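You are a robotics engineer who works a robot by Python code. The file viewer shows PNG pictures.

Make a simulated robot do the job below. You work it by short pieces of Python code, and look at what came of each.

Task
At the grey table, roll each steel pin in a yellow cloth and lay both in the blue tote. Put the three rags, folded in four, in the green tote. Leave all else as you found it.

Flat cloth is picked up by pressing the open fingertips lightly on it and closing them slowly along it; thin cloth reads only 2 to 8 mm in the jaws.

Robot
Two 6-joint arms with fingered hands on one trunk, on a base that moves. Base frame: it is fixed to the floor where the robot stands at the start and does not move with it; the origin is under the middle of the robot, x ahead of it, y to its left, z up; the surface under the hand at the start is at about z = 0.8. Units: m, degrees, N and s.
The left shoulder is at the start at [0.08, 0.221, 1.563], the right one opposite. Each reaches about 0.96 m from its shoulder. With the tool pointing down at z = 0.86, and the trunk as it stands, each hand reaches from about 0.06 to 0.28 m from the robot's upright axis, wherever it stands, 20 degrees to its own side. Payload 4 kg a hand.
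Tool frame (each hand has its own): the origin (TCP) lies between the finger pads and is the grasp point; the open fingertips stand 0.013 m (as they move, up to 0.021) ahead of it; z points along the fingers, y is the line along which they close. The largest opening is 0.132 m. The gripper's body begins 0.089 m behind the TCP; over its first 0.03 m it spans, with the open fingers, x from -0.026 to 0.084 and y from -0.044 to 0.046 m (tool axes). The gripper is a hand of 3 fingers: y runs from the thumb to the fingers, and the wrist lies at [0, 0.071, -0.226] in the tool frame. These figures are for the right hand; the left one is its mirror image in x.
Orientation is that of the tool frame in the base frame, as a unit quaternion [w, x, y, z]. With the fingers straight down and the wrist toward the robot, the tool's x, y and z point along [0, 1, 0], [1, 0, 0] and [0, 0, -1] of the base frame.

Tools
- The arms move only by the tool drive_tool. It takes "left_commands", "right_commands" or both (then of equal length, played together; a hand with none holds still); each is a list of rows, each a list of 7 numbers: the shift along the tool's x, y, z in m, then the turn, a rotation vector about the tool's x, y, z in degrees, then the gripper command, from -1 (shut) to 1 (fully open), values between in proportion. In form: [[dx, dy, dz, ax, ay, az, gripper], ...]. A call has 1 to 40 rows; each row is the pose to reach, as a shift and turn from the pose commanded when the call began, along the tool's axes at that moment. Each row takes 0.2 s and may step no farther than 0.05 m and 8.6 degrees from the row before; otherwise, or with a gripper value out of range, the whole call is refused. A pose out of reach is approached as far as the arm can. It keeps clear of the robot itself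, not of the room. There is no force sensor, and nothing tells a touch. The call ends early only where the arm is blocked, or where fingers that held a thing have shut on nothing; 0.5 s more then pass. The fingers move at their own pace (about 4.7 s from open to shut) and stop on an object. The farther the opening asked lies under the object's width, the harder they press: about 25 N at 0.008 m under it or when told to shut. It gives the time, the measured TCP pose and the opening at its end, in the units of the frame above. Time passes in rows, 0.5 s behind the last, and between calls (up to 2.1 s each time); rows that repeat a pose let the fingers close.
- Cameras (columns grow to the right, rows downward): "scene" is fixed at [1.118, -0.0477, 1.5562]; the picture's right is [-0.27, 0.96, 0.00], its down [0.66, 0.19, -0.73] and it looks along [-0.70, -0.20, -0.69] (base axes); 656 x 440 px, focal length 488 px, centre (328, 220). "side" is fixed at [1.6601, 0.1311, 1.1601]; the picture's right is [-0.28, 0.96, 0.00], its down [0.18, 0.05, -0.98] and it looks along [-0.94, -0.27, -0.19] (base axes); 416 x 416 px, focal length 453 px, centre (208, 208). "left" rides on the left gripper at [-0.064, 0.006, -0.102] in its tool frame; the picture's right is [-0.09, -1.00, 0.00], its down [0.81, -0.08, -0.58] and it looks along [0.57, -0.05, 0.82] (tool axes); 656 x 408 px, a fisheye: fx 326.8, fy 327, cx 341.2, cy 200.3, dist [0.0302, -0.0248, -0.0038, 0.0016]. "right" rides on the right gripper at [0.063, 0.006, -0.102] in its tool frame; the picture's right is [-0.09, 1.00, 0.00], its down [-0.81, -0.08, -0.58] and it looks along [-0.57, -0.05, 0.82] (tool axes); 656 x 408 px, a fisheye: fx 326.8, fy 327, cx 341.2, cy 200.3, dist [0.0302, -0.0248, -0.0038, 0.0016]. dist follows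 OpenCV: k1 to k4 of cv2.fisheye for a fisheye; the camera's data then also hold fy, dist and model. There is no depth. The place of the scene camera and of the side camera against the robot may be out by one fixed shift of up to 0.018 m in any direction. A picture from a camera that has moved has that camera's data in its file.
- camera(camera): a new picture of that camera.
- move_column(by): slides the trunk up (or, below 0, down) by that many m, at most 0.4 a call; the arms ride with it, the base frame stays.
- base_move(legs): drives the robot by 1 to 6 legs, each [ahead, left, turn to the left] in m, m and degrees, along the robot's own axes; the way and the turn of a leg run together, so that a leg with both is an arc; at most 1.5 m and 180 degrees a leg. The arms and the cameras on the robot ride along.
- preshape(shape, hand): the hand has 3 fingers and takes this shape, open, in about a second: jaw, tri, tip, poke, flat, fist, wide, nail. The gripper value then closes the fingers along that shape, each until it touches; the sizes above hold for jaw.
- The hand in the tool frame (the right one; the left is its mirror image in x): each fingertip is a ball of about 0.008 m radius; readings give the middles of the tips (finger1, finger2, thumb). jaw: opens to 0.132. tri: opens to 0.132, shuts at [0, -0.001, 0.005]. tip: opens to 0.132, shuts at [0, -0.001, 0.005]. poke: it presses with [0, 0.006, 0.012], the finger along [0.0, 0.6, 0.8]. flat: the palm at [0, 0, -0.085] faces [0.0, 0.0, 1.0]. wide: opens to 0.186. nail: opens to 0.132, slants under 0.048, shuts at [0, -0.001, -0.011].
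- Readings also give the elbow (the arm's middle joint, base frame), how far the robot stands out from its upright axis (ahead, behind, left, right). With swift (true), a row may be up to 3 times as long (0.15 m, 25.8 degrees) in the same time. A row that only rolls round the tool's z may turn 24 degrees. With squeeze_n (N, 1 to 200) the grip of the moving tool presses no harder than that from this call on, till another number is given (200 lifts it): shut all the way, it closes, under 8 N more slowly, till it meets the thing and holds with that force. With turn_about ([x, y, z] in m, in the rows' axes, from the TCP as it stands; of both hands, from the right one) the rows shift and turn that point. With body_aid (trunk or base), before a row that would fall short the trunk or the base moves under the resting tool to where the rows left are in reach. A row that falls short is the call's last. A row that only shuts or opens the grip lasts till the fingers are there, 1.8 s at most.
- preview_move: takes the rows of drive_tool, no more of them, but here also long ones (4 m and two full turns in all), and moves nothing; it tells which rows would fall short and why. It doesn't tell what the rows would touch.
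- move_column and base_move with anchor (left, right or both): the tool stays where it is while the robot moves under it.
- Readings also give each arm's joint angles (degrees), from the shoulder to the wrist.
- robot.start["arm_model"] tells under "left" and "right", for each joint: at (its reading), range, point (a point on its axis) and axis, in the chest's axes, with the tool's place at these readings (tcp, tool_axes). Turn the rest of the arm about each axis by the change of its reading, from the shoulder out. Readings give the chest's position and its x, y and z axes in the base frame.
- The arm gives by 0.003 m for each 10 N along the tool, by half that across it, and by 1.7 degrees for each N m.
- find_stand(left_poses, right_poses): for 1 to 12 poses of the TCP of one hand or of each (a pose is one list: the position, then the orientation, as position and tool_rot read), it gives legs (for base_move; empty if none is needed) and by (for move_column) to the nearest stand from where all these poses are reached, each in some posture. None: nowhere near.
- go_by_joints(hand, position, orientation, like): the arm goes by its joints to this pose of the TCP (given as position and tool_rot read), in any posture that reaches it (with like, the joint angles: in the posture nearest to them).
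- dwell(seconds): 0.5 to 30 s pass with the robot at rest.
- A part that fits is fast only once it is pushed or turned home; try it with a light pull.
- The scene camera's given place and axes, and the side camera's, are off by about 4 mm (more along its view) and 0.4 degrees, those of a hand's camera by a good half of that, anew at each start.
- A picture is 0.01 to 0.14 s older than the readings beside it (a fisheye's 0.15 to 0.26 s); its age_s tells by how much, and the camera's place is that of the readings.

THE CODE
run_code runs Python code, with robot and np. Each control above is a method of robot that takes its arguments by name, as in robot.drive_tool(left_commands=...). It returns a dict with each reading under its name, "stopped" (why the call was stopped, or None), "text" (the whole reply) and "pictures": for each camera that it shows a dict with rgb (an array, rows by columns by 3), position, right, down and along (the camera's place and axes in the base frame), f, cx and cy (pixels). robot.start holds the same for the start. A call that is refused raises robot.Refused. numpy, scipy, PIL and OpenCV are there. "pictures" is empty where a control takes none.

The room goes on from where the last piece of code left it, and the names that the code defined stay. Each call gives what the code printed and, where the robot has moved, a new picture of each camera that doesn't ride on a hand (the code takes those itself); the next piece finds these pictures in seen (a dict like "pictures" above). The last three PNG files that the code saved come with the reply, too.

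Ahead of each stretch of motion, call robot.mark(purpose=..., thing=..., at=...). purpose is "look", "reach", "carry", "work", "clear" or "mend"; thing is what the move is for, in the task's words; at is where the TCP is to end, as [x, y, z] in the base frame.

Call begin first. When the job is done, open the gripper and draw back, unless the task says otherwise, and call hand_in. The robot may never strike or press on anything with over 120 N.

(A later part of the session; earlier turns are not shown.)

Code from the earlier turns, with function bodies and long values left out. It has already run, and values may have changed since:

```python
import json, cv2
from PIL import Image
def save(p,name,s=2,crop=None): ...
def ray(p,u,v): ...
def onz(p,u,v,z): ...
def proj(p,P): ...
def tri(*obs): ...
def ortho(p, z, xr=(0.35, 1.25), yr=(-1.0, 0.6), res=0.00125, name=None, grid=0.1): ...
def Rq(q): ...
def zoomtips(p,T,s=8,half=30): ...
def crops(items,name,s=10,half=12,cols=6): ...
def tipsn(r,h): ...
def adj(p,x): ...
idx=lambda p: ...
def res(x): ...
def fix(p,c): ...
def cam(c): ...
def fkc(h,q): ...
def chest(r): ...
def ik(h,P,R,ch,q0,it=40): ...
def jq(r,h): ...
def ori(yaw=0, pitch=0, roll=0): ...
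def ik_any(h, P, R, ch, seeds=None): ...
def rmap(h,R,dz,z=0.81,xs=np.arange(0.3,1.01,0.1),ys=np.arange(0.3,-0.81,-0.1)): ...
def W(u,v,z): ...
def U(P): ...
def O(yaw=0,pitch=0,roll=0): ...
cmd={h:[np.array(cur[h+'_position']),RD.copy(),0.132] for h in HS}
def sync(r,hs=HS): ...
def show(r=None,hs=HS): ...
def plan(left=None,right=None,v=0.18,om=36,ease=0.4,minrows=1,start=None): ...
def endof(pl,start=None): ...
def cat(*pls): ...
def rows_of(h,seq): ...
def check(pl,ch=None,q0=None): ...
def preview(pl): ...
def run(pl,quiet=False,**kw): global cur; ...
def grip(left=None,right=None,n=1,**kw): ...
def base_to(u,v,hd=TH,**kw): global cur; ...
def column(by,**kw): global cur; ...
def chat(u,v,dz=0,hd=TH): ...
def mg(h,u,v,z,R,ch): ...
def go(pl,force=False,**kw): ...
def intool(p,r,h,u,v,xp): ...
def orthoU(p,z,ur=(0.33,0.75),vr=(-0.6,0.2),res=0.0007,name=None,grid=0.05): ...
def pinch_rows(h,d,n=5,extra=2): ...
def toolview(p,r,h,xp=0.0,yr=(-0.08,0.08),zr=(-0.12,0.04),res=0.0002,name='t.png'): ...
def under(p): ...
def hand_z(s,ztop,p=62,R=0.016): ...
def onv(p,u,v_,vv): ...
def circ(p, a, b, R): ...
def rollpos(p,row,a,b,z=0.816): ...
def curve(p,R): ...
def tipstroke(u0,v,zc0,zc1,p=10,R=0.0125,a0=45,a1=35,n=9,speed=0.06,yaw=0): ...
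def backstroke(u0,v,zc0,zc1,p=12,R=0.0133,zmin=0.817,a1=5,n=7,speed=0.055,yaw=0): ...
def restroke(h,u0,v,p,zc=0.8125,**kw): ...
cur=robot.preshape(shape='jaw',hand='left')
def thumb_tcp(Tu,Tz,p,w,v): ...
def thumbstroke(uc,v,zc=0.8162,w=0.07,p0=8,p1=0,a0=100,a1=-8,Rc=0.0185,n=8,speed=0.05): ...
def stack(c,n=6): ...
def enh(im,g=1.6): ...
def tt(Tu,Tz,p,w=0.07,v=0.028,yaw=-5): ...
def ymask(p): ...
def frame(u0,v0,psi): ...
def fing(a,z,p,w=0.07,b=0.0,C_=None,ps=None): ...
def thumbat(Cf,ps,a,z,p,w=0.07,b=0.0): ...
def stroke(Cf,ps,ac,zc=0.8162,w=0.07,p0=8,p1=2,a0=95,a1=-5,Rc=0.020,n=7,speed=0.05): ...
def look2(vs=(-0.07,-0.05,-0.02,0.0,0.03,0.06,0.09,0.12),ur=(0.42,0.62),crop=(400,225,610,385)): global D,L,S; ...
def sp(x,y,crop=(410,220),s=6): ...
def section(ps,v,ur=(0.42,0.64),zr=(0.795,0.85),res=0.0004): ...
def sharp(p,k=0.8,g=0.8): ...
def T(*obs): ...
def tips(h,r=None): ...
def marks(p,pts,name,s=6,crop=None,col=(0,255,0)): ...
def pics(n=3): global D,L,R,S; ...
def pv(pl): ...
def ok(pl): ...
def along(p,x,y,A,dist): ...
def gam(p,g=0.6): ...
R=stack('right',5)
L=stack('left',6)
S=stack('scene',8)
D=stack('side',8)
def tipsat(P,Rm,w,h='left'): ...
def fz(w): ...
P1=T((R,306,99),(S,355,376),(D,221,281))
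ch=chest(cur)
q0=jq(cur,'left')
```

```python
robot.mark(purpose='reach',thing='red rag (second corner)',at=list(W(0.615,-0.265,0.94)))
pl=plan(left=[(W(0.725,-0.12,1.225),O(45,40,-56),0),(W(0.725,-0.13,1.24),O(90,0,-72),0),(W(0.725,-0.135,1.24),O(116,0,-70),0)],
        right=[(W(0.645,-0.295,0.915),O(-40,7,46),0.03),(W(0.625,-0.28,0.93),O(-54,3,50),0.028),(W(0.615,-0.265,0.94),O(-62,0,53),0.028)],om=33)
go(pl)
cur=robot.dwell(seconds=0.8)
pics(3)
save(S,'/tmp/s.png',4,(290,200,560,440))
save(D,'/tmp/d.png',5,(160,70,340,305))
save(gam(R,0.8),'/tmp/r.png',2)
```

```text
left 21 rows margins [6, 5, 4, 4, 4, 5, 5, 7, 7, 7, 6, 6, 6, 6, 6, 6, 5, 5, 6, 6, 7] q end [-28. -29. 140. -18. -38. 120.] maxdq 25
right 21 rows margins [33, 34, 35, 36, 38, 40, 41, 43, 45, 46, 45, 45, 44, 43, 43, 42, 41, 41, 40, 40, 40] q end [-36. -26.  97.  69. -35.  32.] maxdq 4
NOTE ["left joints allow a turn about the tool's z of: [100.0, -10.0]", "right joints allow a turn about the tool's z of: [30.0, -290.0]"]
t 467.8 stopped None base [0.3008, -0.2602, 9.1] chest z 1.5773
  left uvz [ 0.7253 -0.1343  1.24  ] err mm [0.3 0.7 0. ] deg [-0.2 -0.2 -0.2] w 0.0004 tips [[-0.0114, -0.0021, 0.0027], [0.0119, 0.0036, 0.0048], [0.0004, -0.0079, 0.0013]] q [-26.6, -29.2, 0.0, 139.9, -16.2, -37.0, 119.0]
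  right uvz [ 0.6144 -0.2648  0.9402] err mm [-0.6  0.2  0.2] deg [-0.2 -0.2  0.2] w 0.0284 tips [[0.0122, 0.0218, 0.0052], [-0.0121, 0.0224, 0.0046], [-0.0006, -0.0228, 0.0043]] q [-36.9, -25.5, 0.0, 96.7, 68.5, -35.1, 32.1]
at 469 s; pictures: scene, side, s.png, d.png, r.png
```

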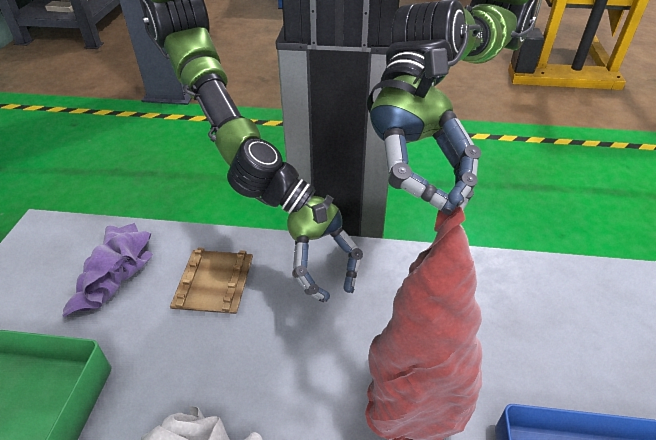

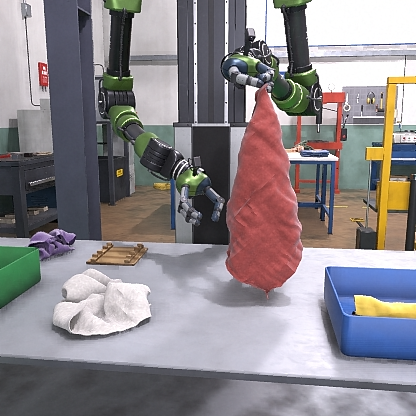

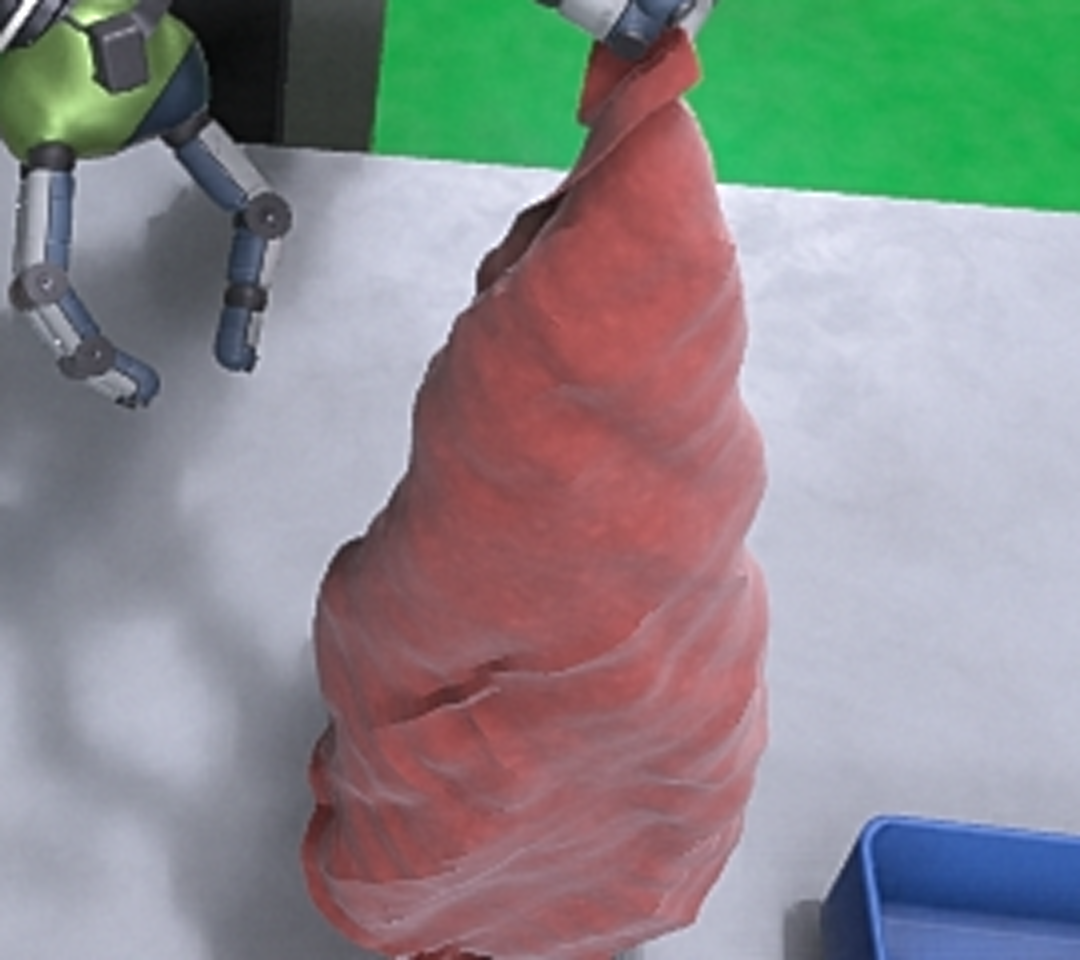

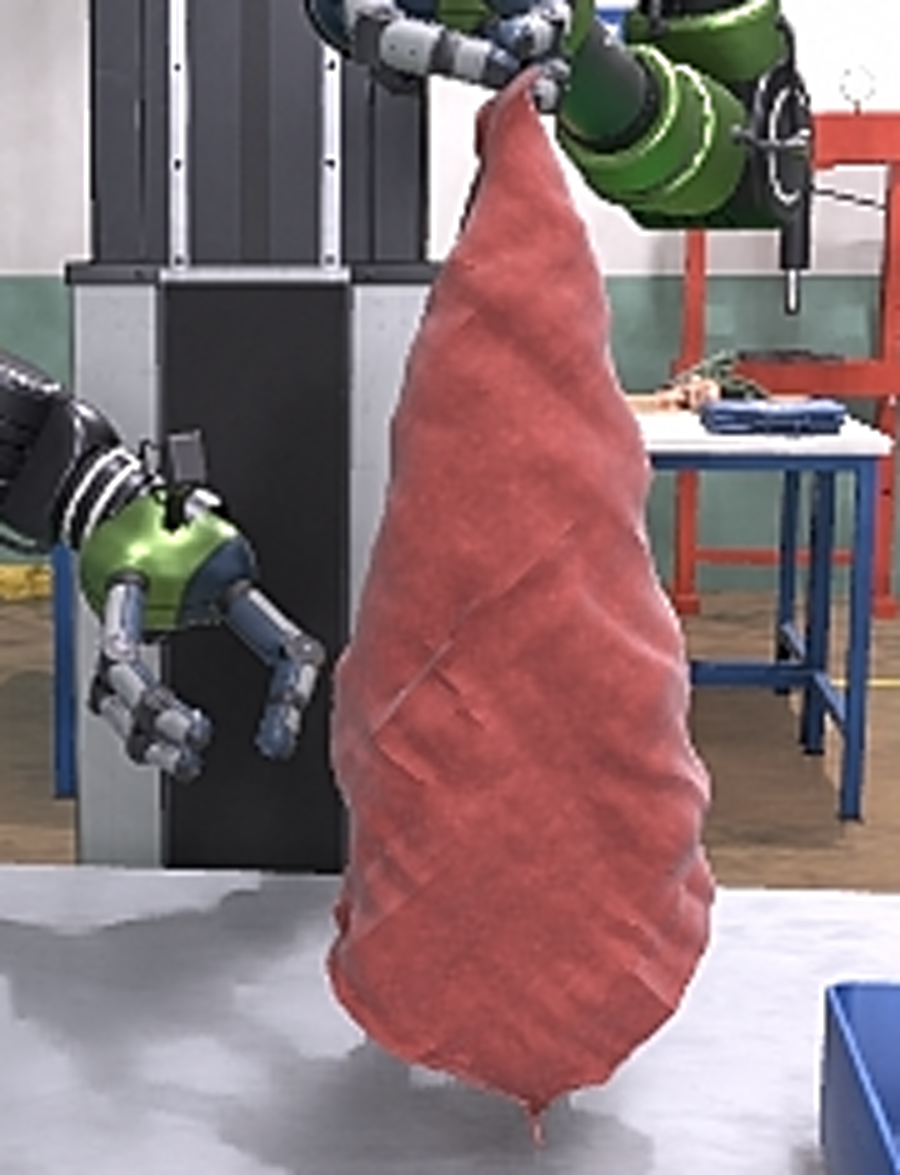

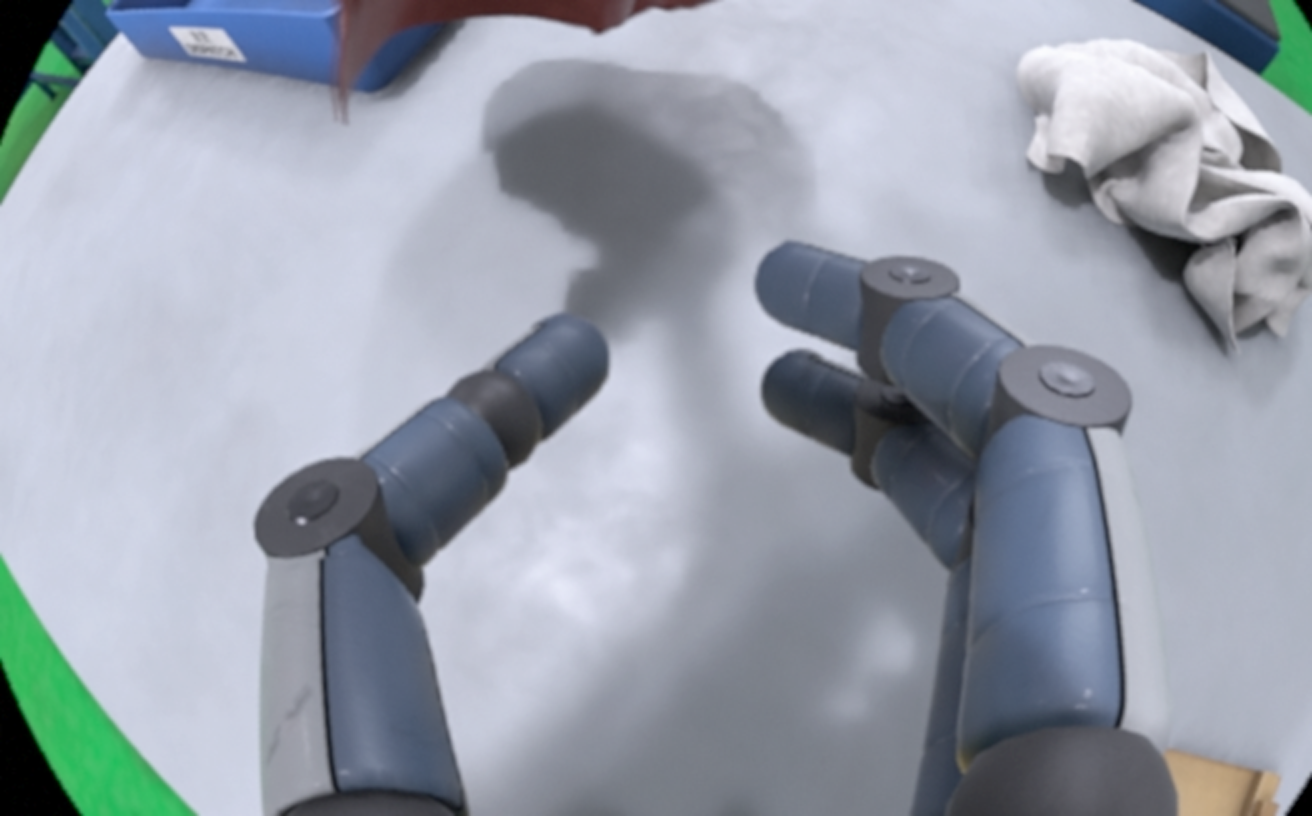

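```python
pics(1)
save(gam(R,0.6),'/tmp/r.png',5,(140,0,400,110))
save(gam(L,0.7),'/tmp/l.png',2)
print('Rcam',U(R['position']).round(3))
for z in (0.88,0.90,0.91,0.92,0.93,0.94):
    p=onz(R,171.5,60,z);print(z,U(p).round(3),np.linalg.norm(p-cmd['left'][0]).round(3),proj(L,p).round(),proj(D,p).round())
T((R,299,16),(D,267.5,299))
```

```text
Rcam [ 0.58  -0.29   1.052]
0.88 [ 0.678 -0.078  0.88 ] 0.368 [262. 354.] [285. 252.]
0.9 [ 0.667 -0.102  0.9  ] 0.347 [271. 369.] [274. 241.]
0.91 [ 0.661 -0.115  0.91 ] 0.337 [277. 378.] [269. 236.]
0.92 [ 0.655 -0.127  0.92 ] 0.328 [282. 386.] [263. 231.]
0.93 [ 0.65  -0.139  0.93 ] 0.319 [288. 395.] [258. 226.]
0.94 [ 0.644 -0.152  0.94 ] 0.311 [295. 404.] [253. 221.]
[ 0.8095 -0.1152  0.8194] [0.0001 0.0001]
at 469 s; pictures: r.png, l.png
```

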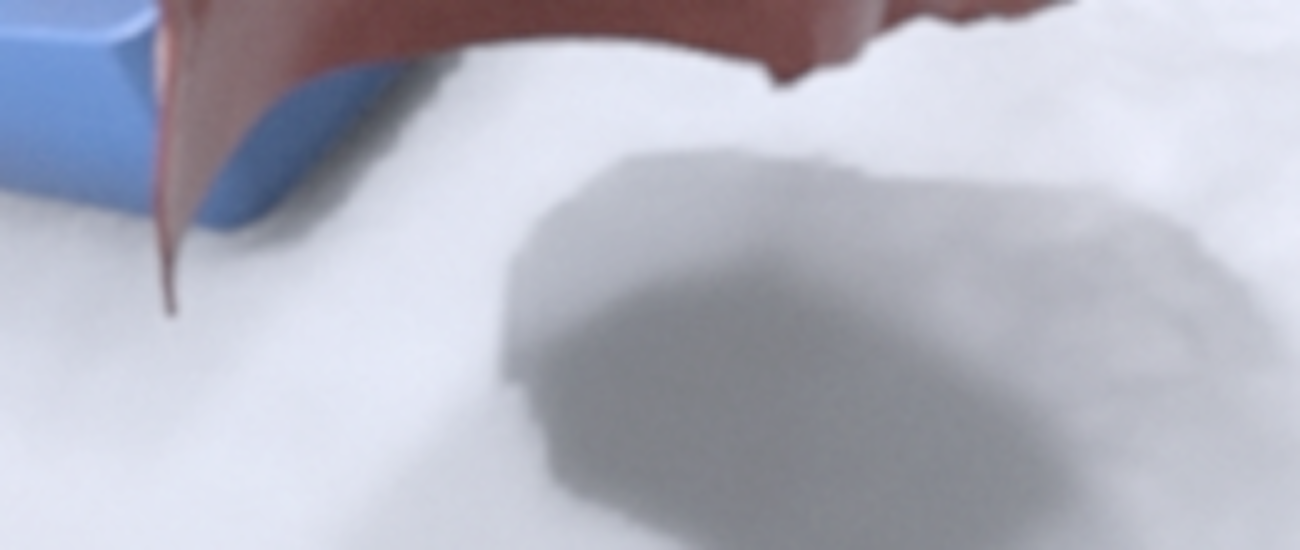

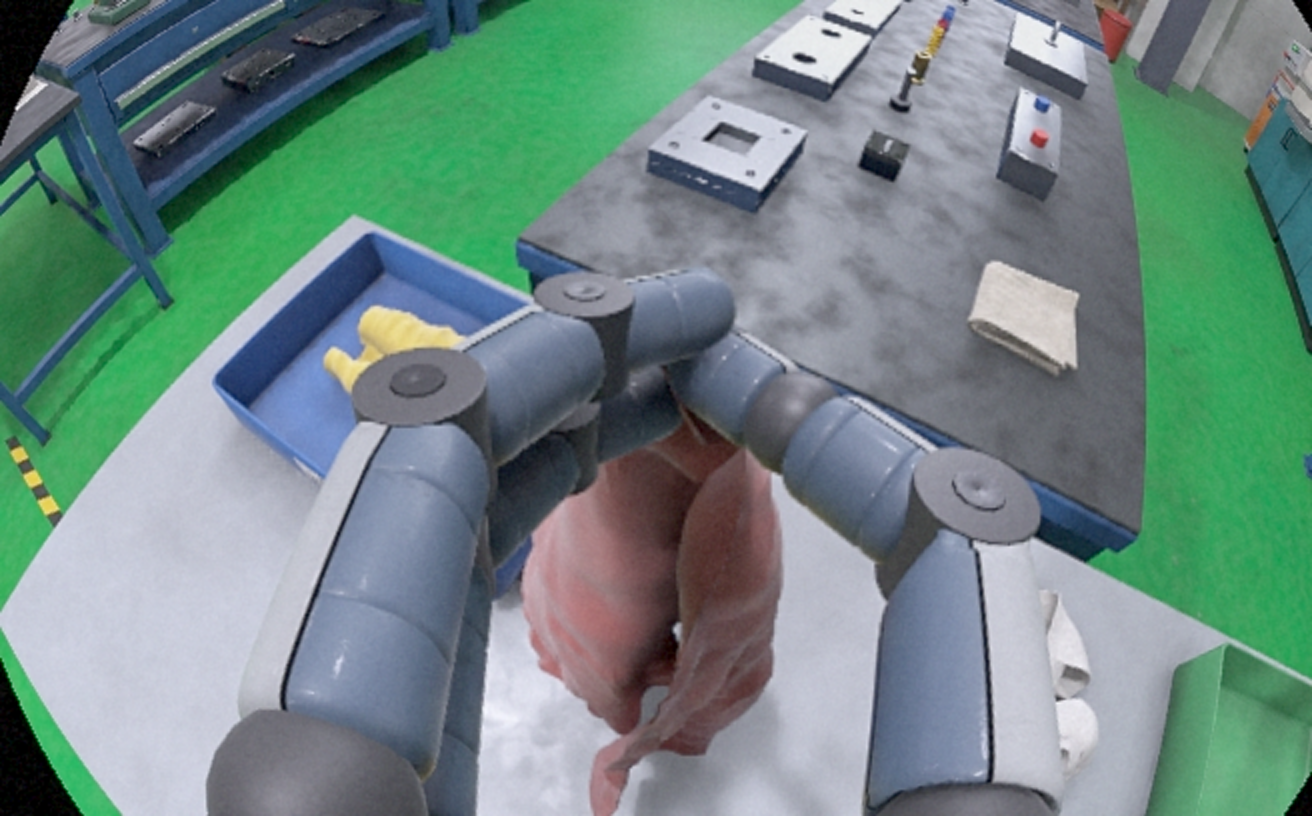

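```python
Rm=O(-48,0,53);G=W(0.652,-0.147,0.958)
robot.mark(purpose='reach',thing='red rag (second corner)',at=list(G))
Pp=G-W(0.743,0.669,-0.25)*0.052
pl=plan(right=[(Pp,Rm,0.03,0.1)])
go(pl)
R1=R
pics(2)
save(gam(R,0.7),'/tmp/r.png',2)
save(gam(L,0.7),'/tmp/l.png',4,(220,200,440,408))
marks(dict(R,rgb=gam(R,0.7)),[W(0.642,-0.156,0.943),G],'/tmp/r.png',2)
```

```text
right 7 rows margins [40, 41, 43, 44, 46, 47, 47] q end [-42. -18.  97.  62. -46.  38.] maxdq 2
NOTE ["right joints allow a turn about the tool's z of: [50.0, -280.0]"]
t 471.5 stopped None base [0.3008, -0.2602, 9.1] chest z 1.5773
  right uvz [ 0.6135 -0.1812  0.9708] err mm [ 0.1  0.6 -0.2] deg [-0.2 -0.1  0.1] w 0.0302 tips [[0.0116, 0.0234, 0.0052], [-0.0122, 0.0231, 0.0038], [-0.0004, -0.0242, 0.0043]] q [-42.1, -17.8, 0.0, 97.0, 61.8, -46.0, 37.9]
at 472 s; pictures: scene, side, l.png, r.png
```

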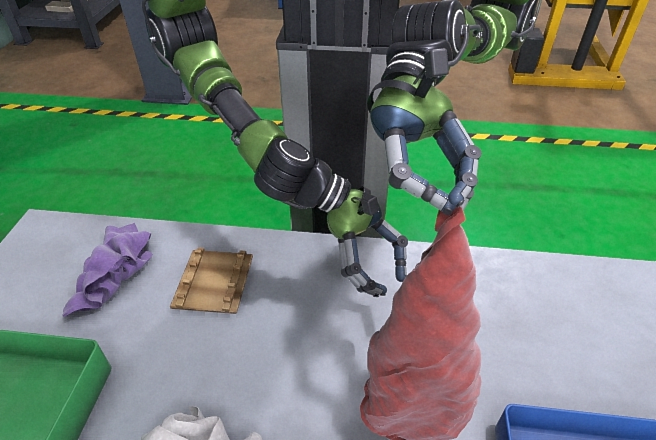

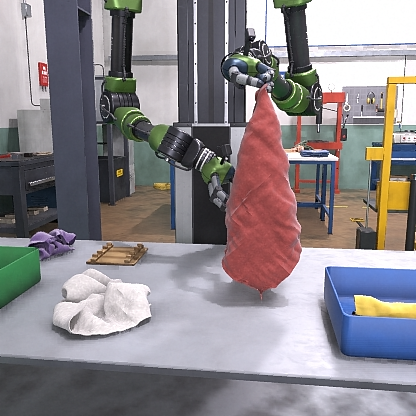

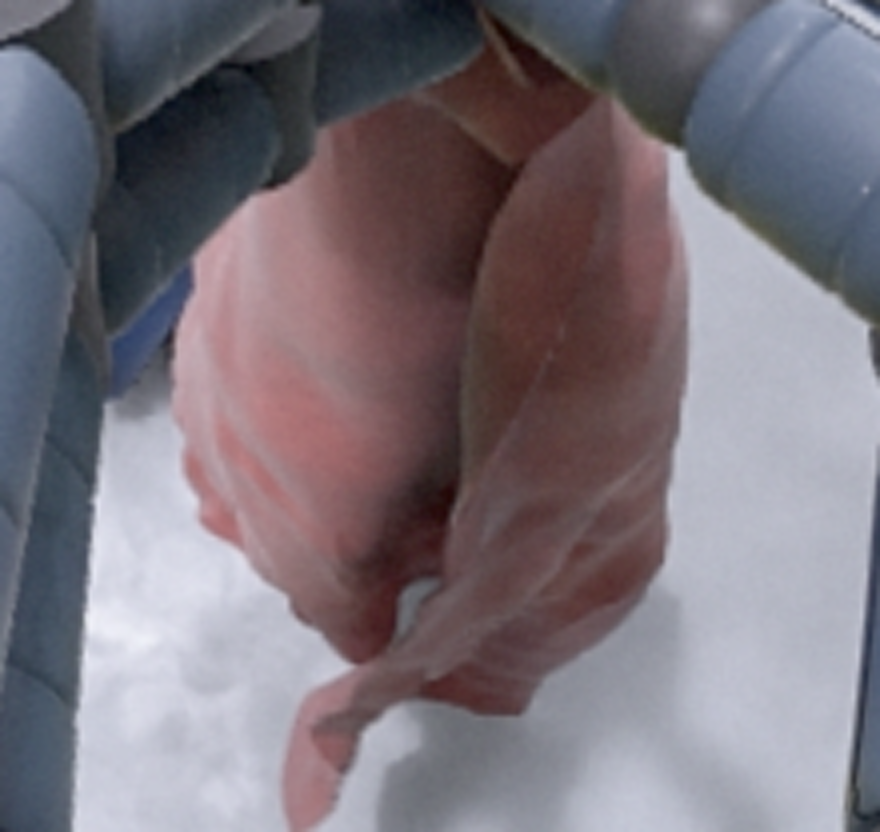

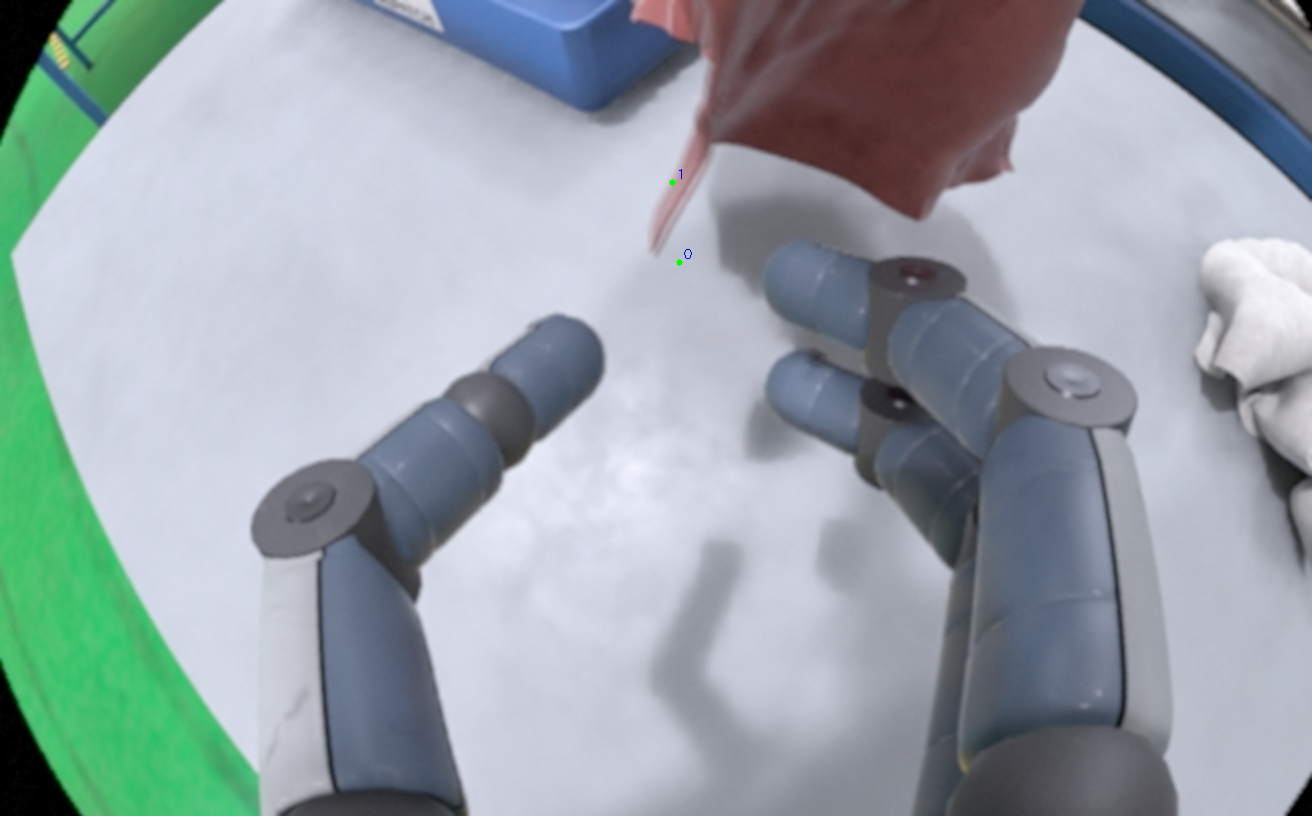

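```python
C=T((R,328,126.5),(R1,171.5,60),(L,295,409))
T((R,328,126.5),(R1,171.5,60));T((R,328,126.5),(L,295,409))
ims=[]
for i in range(6):
    p=cam('right');ims.append(cv2.resize(gam(p,0.7)[30:150,290:390],None,fx=2.2,fy=2.2,interpolation=cv2.INTER_CUBIC))
Image.fromarray(np.hstack(ims)).save('/tmp/r.png')
Rm=cmd['right'][1];print('corner in tool',((W(*C)-cmd['right'][0])@Rm).round(4))
```

```text
[ 0.6405 -0.1532  0.9438] [0.0032 0.0028 0.0017]
[ 0.6452 -0.1459  0.9352] [0.0013 0.0013]
[ 0.6387 -0.1536  0.9502] [0.0012 0.0012]
corner in tool [ 0.0019 -0.0031  0.0478]
at 472 s; pictures: r.png
```

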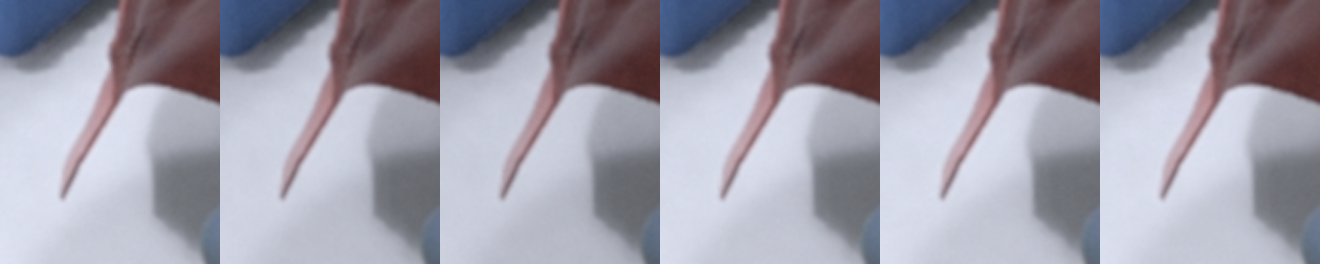

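```python
P0,Rm,_=cmd['right'];G=P0+Rm@np.array([0.027,-0.0005,0.047]);print(U(G))
pl=plan(right=[(G,Rm,0.03,0.08)])
pl['right']+=[(G,Rm,0.0)]*2
go(pl,squeeze_n=20)
pics(2)
save(gam(R,0.7),'/tmp/r.png',2)
save(gam(L,0.7),'/tmp/l.png',4,(220,200,440,408))
```

```text
[ 0.65299939 -0.14542732  0.96427785]
right 8 rows margins [48, 49, 52, 54, 55, 56, 56, 56] q end [-42. -10.  89.  62. -46.  38.] maxdq 2
NOTE ["right joints allow a turn about the tool's z of: [60.0, -280.0]"]
t 475.9 stopped None base [0.3008, -0.2602, 9.1] chest z 1.5773
  right uvz [ 0.6534 -0.1446  0.9643] err mm [0.4 0.9 0. ] deg [-0.2 -0.1  0.1] w 0.0 tips [[0.0125, 0.007, 0.0065], [-0.0121, 0.005, 0.0055], [0.0001, -0.0081, 0.0051]] q [-42.1, -9.6, 0.0, 89.0, 61.6, -46.1, 38.2]
at 477 s; pictures: scene, side, r.png, l.png
```

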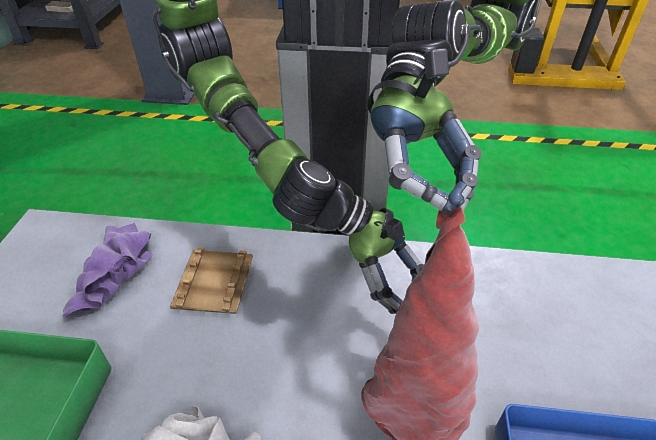

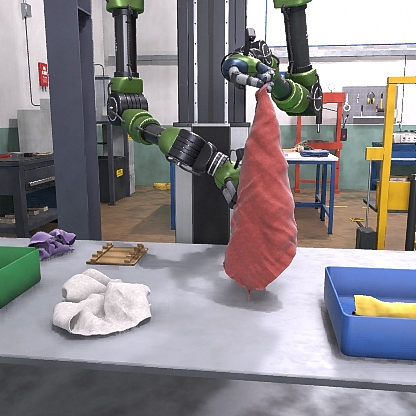

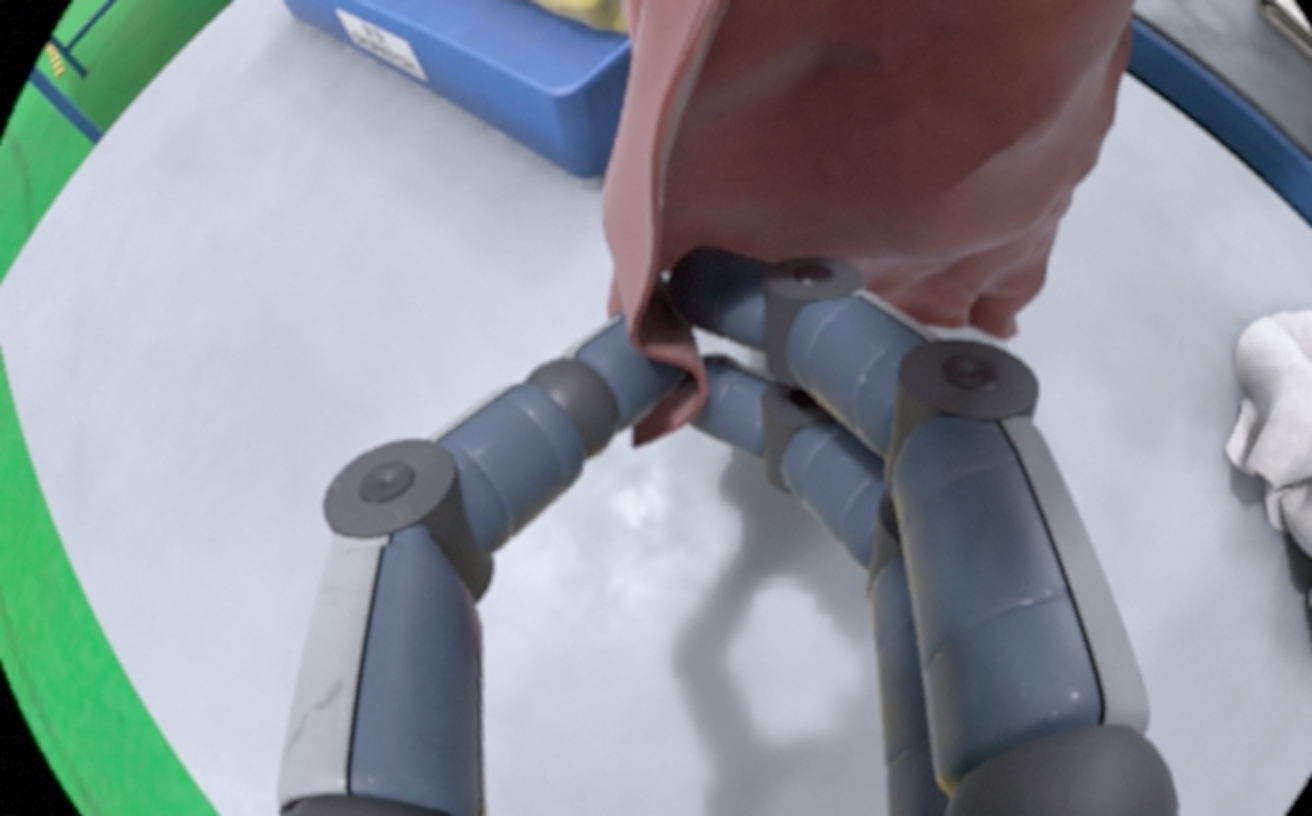

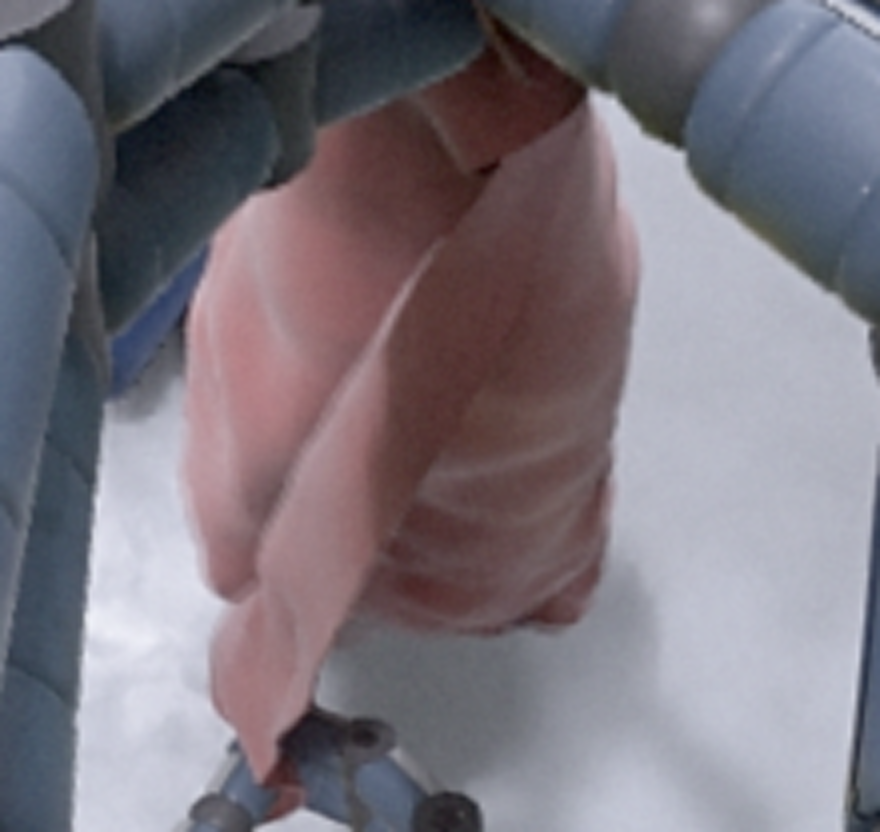

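```python
def spread_keys(PL1,PR1,RLs,RRs,dmax):
    PL0,PR0=cmd['left'][0],cmd['right'][0];n=len(RLs);kl=[];kr=[]
    d0=PR0-PL0;d1=PR1-PL1
    for i in range(n):
        t=(i+1)/n;pl_=PL0+(PL1-PL0)*t
        d=d0*(1-t)+d1*t;ln=np.linalg.norm(d0)*(1-t)+np.linalg.norm(d1)*t-0.012*np.sin(np.pi*t)
        kl.append((pl_,RLs[i],0));kr.append((pl_+d/np.linalg.norm(d)*min(ln,dmax),RRs[i],0))
    return kl,kr
kl,kr=spread_keys(W(0.69,-0.088,1.135),W(0.69,-0.378,1.135),[O(90,0,-68),O(60,22,-55),O(25,48,-28),O(0,61,0)],[O(-40,12,48),O(-28,28,36),O(-14,45,18),O(0,61,0)],0.29)
print([U(k[0]).round(3) for k in kr])
robot.mark(purpose='work',thing='red rag (spread)',at=list(kr[-1][0]))
pl=plan(left=kl,right=kr,om=36)
go(pl)
pics(2)
save(S,'/tmp/s.png',3,(200,170,560,440))
save(D,'/tmp/d.png',4,(120,90,340,305))
Image.fromarray(np.vstack([gam(L,0.8),gam(R,0.8)])).resize((1312,1632)).save('/tmp/lr.png')
```

```text
[array([ 0.651, -0.221,  0.962]), array([ 0.66 , -0.311,  1.004]), array([ 0.677, -0.366,  1.078]), array([ 0.69 , -0.378,  1.135])]
left 20 rows margins [6, 6, 6, 7, 8, 8, 8, 9, 9, 9, 9, 8, 7, 6, 6, 7, 7, 7, 8, 9] q end [ -3. -29. 138.  -1. -89.   2.] maxdq 26
right 20 rows margins [55, 54, 52, 50, 48, 46, 43, 39, 36, 32, 30, 28, 25, 23, 21, 19, 17, 15, 14, 14] q end [-37. -21. 133. -13. -95.  35.] maxdq 7
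NOTE ["left joints allow a turn about the tool's z of: [170.0, -50.0]", "right joints allow a turn about the tool's z of: [110.0, -220.0]"]
t 481.5 stopped None base [0.3008, -0.2602, 9.1] chest z 1.5773
  left uvz [ 0.6902 -0.0881  1.1348] err mm [ 0.2 -0.1 -0.2] deg [0.1 0.  0.2] w 0.0004 tips [[-0.0114, -0.0021, 0.0027], [0.0119, 0.0036, 0.0048], [0.0004, -0.0079, 0.0013]] q [-2.6, -28.7, 0.0, 137.8, -0.9, -88.0, 2.1]
  right uvz [ 0.6899 -0.3776  1.1349] err mm [-0.1  0.4 -0.1] deg [-0.1 -0.1  0.2] w 0.0 tips [[0.0125, 0.007, 0.0065], [-0.0122, 0.0042, 0.0064], [-0.0003, -0.0081, 0.0041]] q [-37.9, -20.6, 0.0, 132.7, -13.0, -95.1, 35.2]
at 482 s; pictures: scene, side, s.png, d.png, lr.png
```

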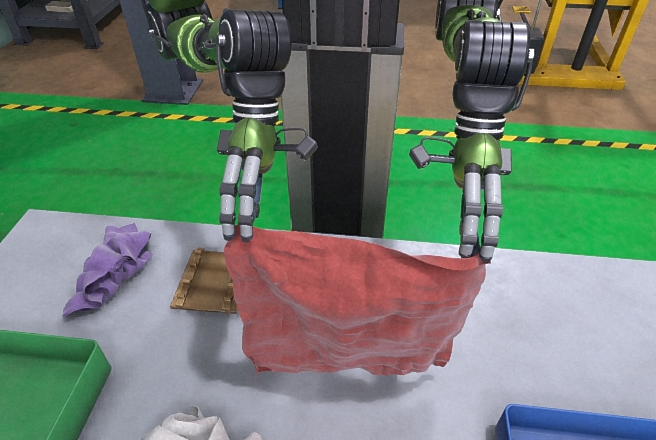

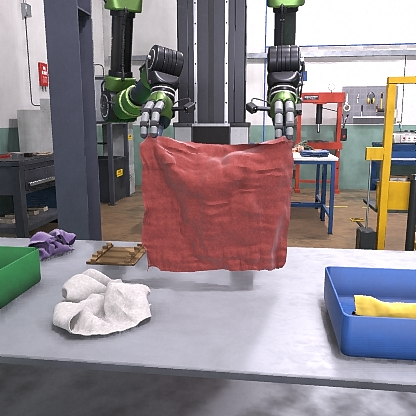

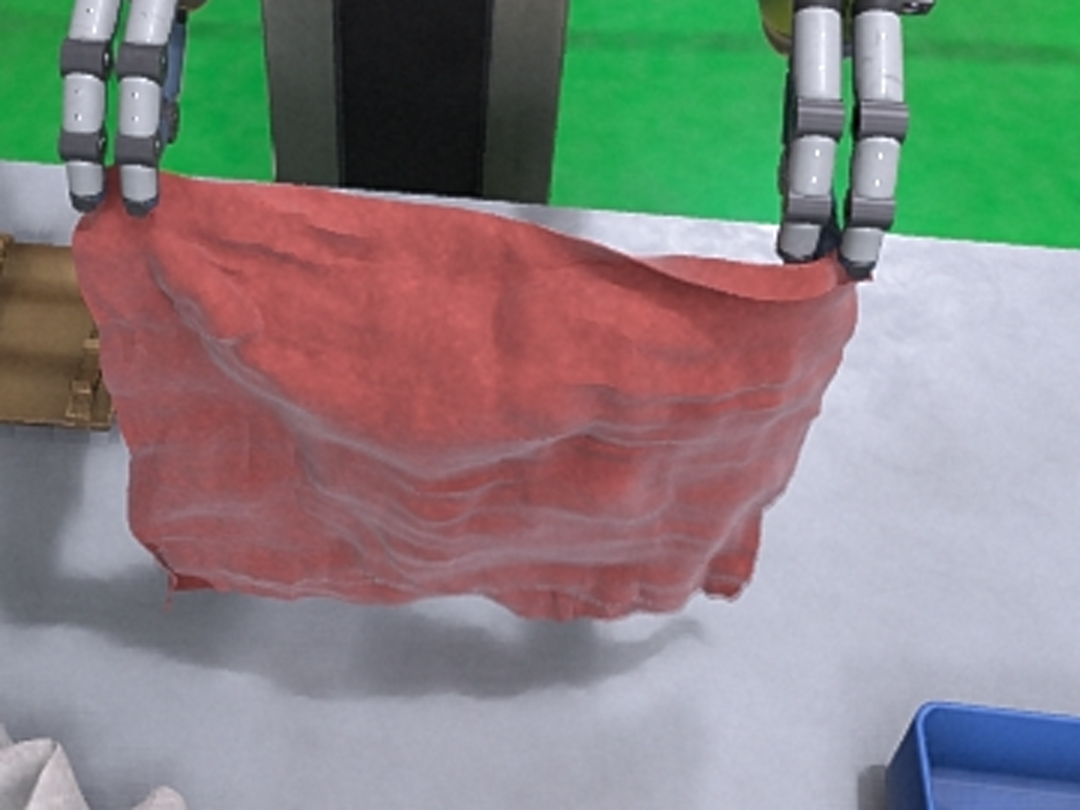

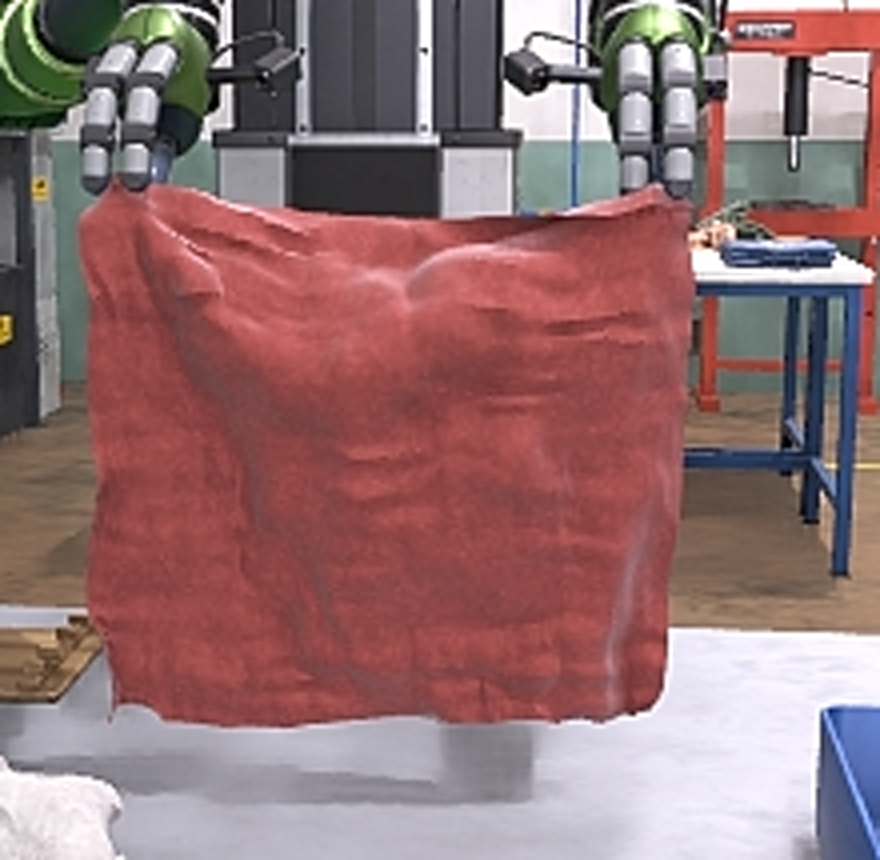

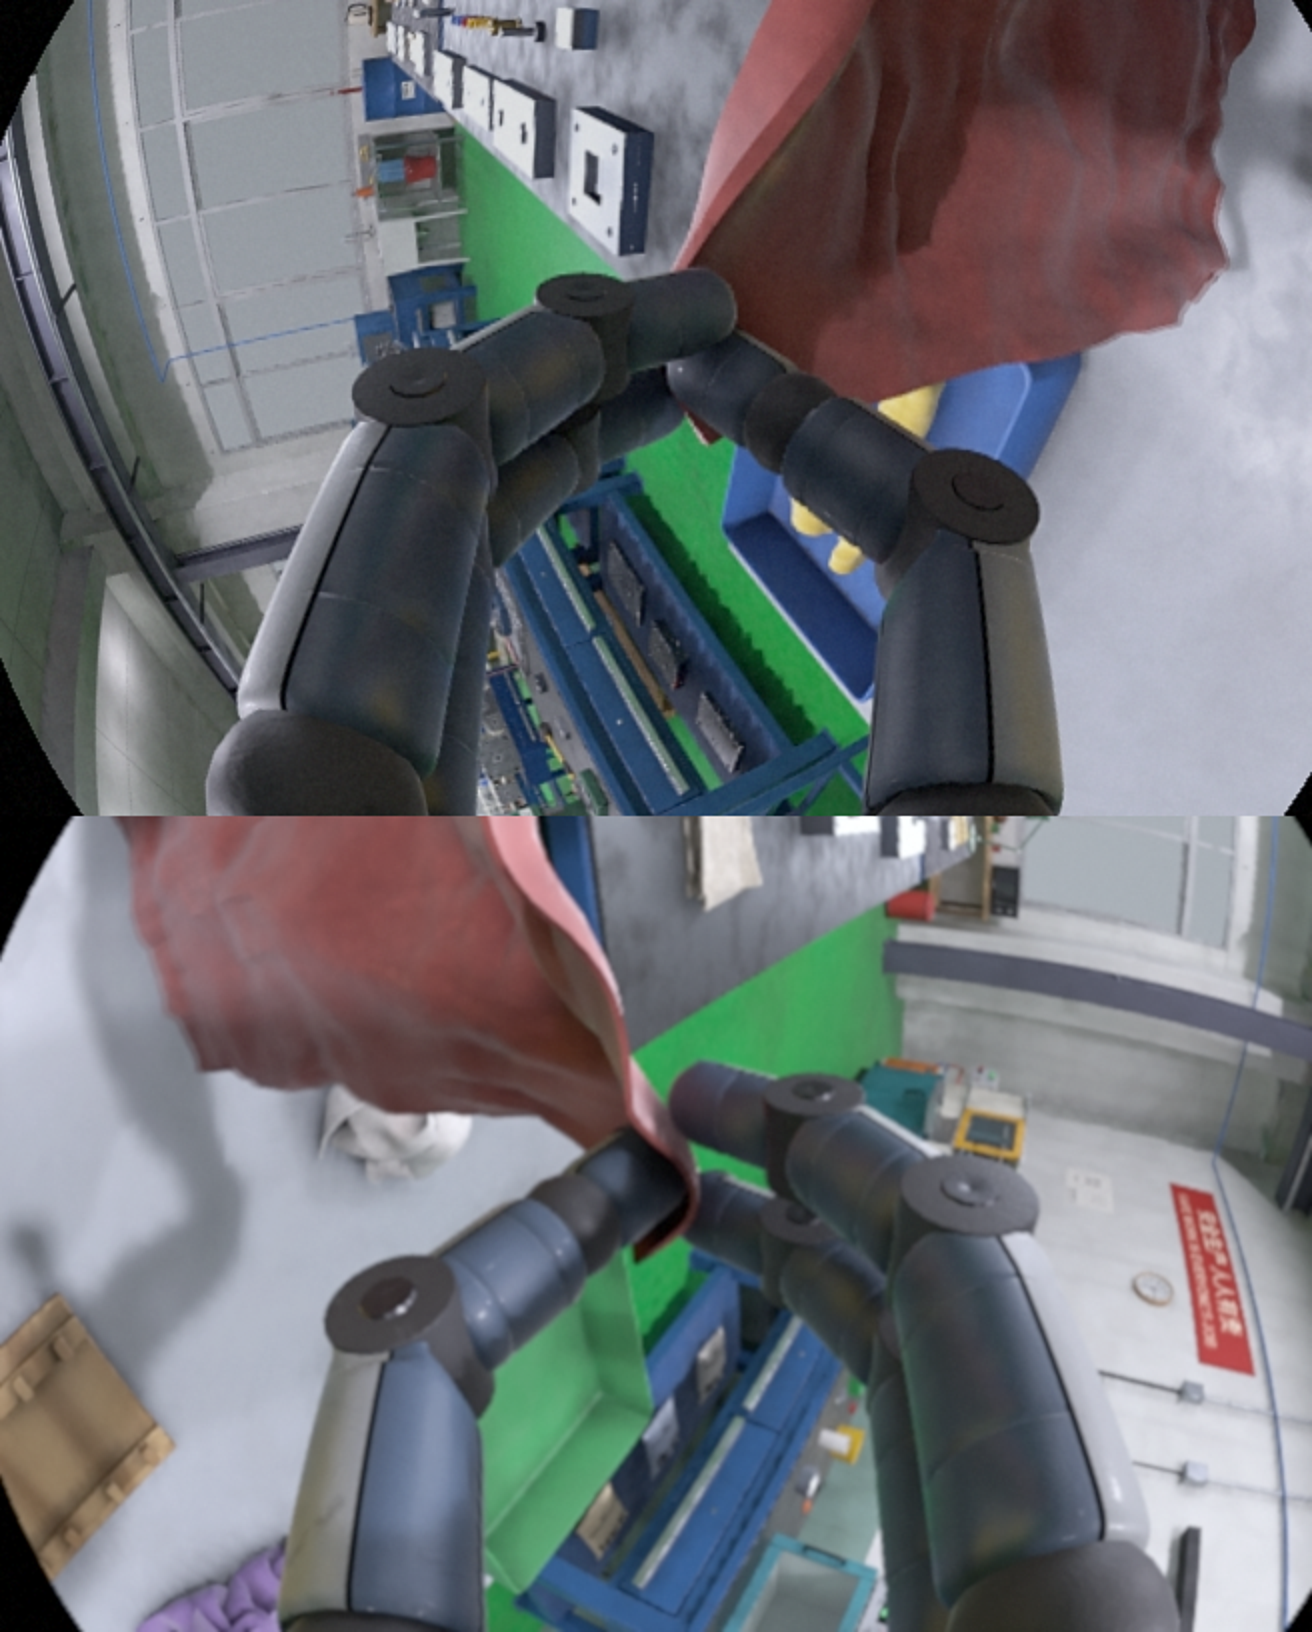

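```python
def lay_keys(path,vl,vr,sp=0.16):
    return dict(left=[(W(u,vl,z),O(0,p),0,sp) for u,z,p in path],right=[(W(u,vr,z),O(0,p),0,sp) for u,z,p in path])
robot.mark(purpose='work',thing='red rag (first fold)',at=list(W(0.63,-0.381,0.88)))
pl=plan(**lay_keys([(0.682,1.098,55),(0.605,1.02,39),(0.545,0.958,26),(0.518,0.93,21),(0.565,0.92,18),(0.63,0.88,11)],-0.083,-0.381))
go(pl)
pics(3)
Image.fromarray(np.vstack([L['rgb'],R['rgb']])).resize((1312,1632)).save('/tmp/lr.png')
orthoU(S,0.805,(0.45,0.80),(-0.48,0.0),0.0005,'/tmp/o.png',0.02)
save(D,'/tmp/d.png',5,(125,220,315,310))
```

```text
left 15 rows margins [10, 12, 14, 16, 17, 16, 14, 13, 12, 11, 8, 5, 3, 3, 3] q end [  -1.   -8.   90.    0. -111.    1.] maxdq 7
right 15 rows margins [14, 17, 17, 16, 15, 14, 13, 13, 13, 13, 10, 7, 6, 6, 6] q end [ -24.   -4.   86.   12. -109.   25.] maxdq 7
NOTE ["left joints allow a turn about the tool's z of: [170.0, -160.0]", "right joints allow a turn about the tool's z of: [140.0, -200.0]"]
t 486.0 stopped None base [0.3008, -0.2602, 9.1] chest z 1.5773
  left uvz [ 0.6306 -0.0825  0.8798] err mm [ 0.6  0.5 -0.2] deg [-0.   0.1 -0. ] w 0.0004 tips [[-0.0114, -0.0021, 0.0027], [0.0119, 0.0036, 0.0048], [0.0004, -0.0079, 0.0013]] q [-0.6, -8.2, 0.0, 90.2, 0.1, -111.0, 0.0]
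  right uvz [ 0.6305 -0.3806  0.88  ] err mm [0.5 0.4 0. ] deg [-0.2 -0.1 -0. ] w 0.0 tips [[0.0123, 0.0065, 0.0074], [-0.0122, 0.0042, 0.0064], [0.0003, -0.0067, 0.0039]] q [-24.1, -4.2, 0.0, 86.2, 12.1, -108.3, 25.9]
at 486 s; pictures: scene, side, lr.png, o.png, d.png
```

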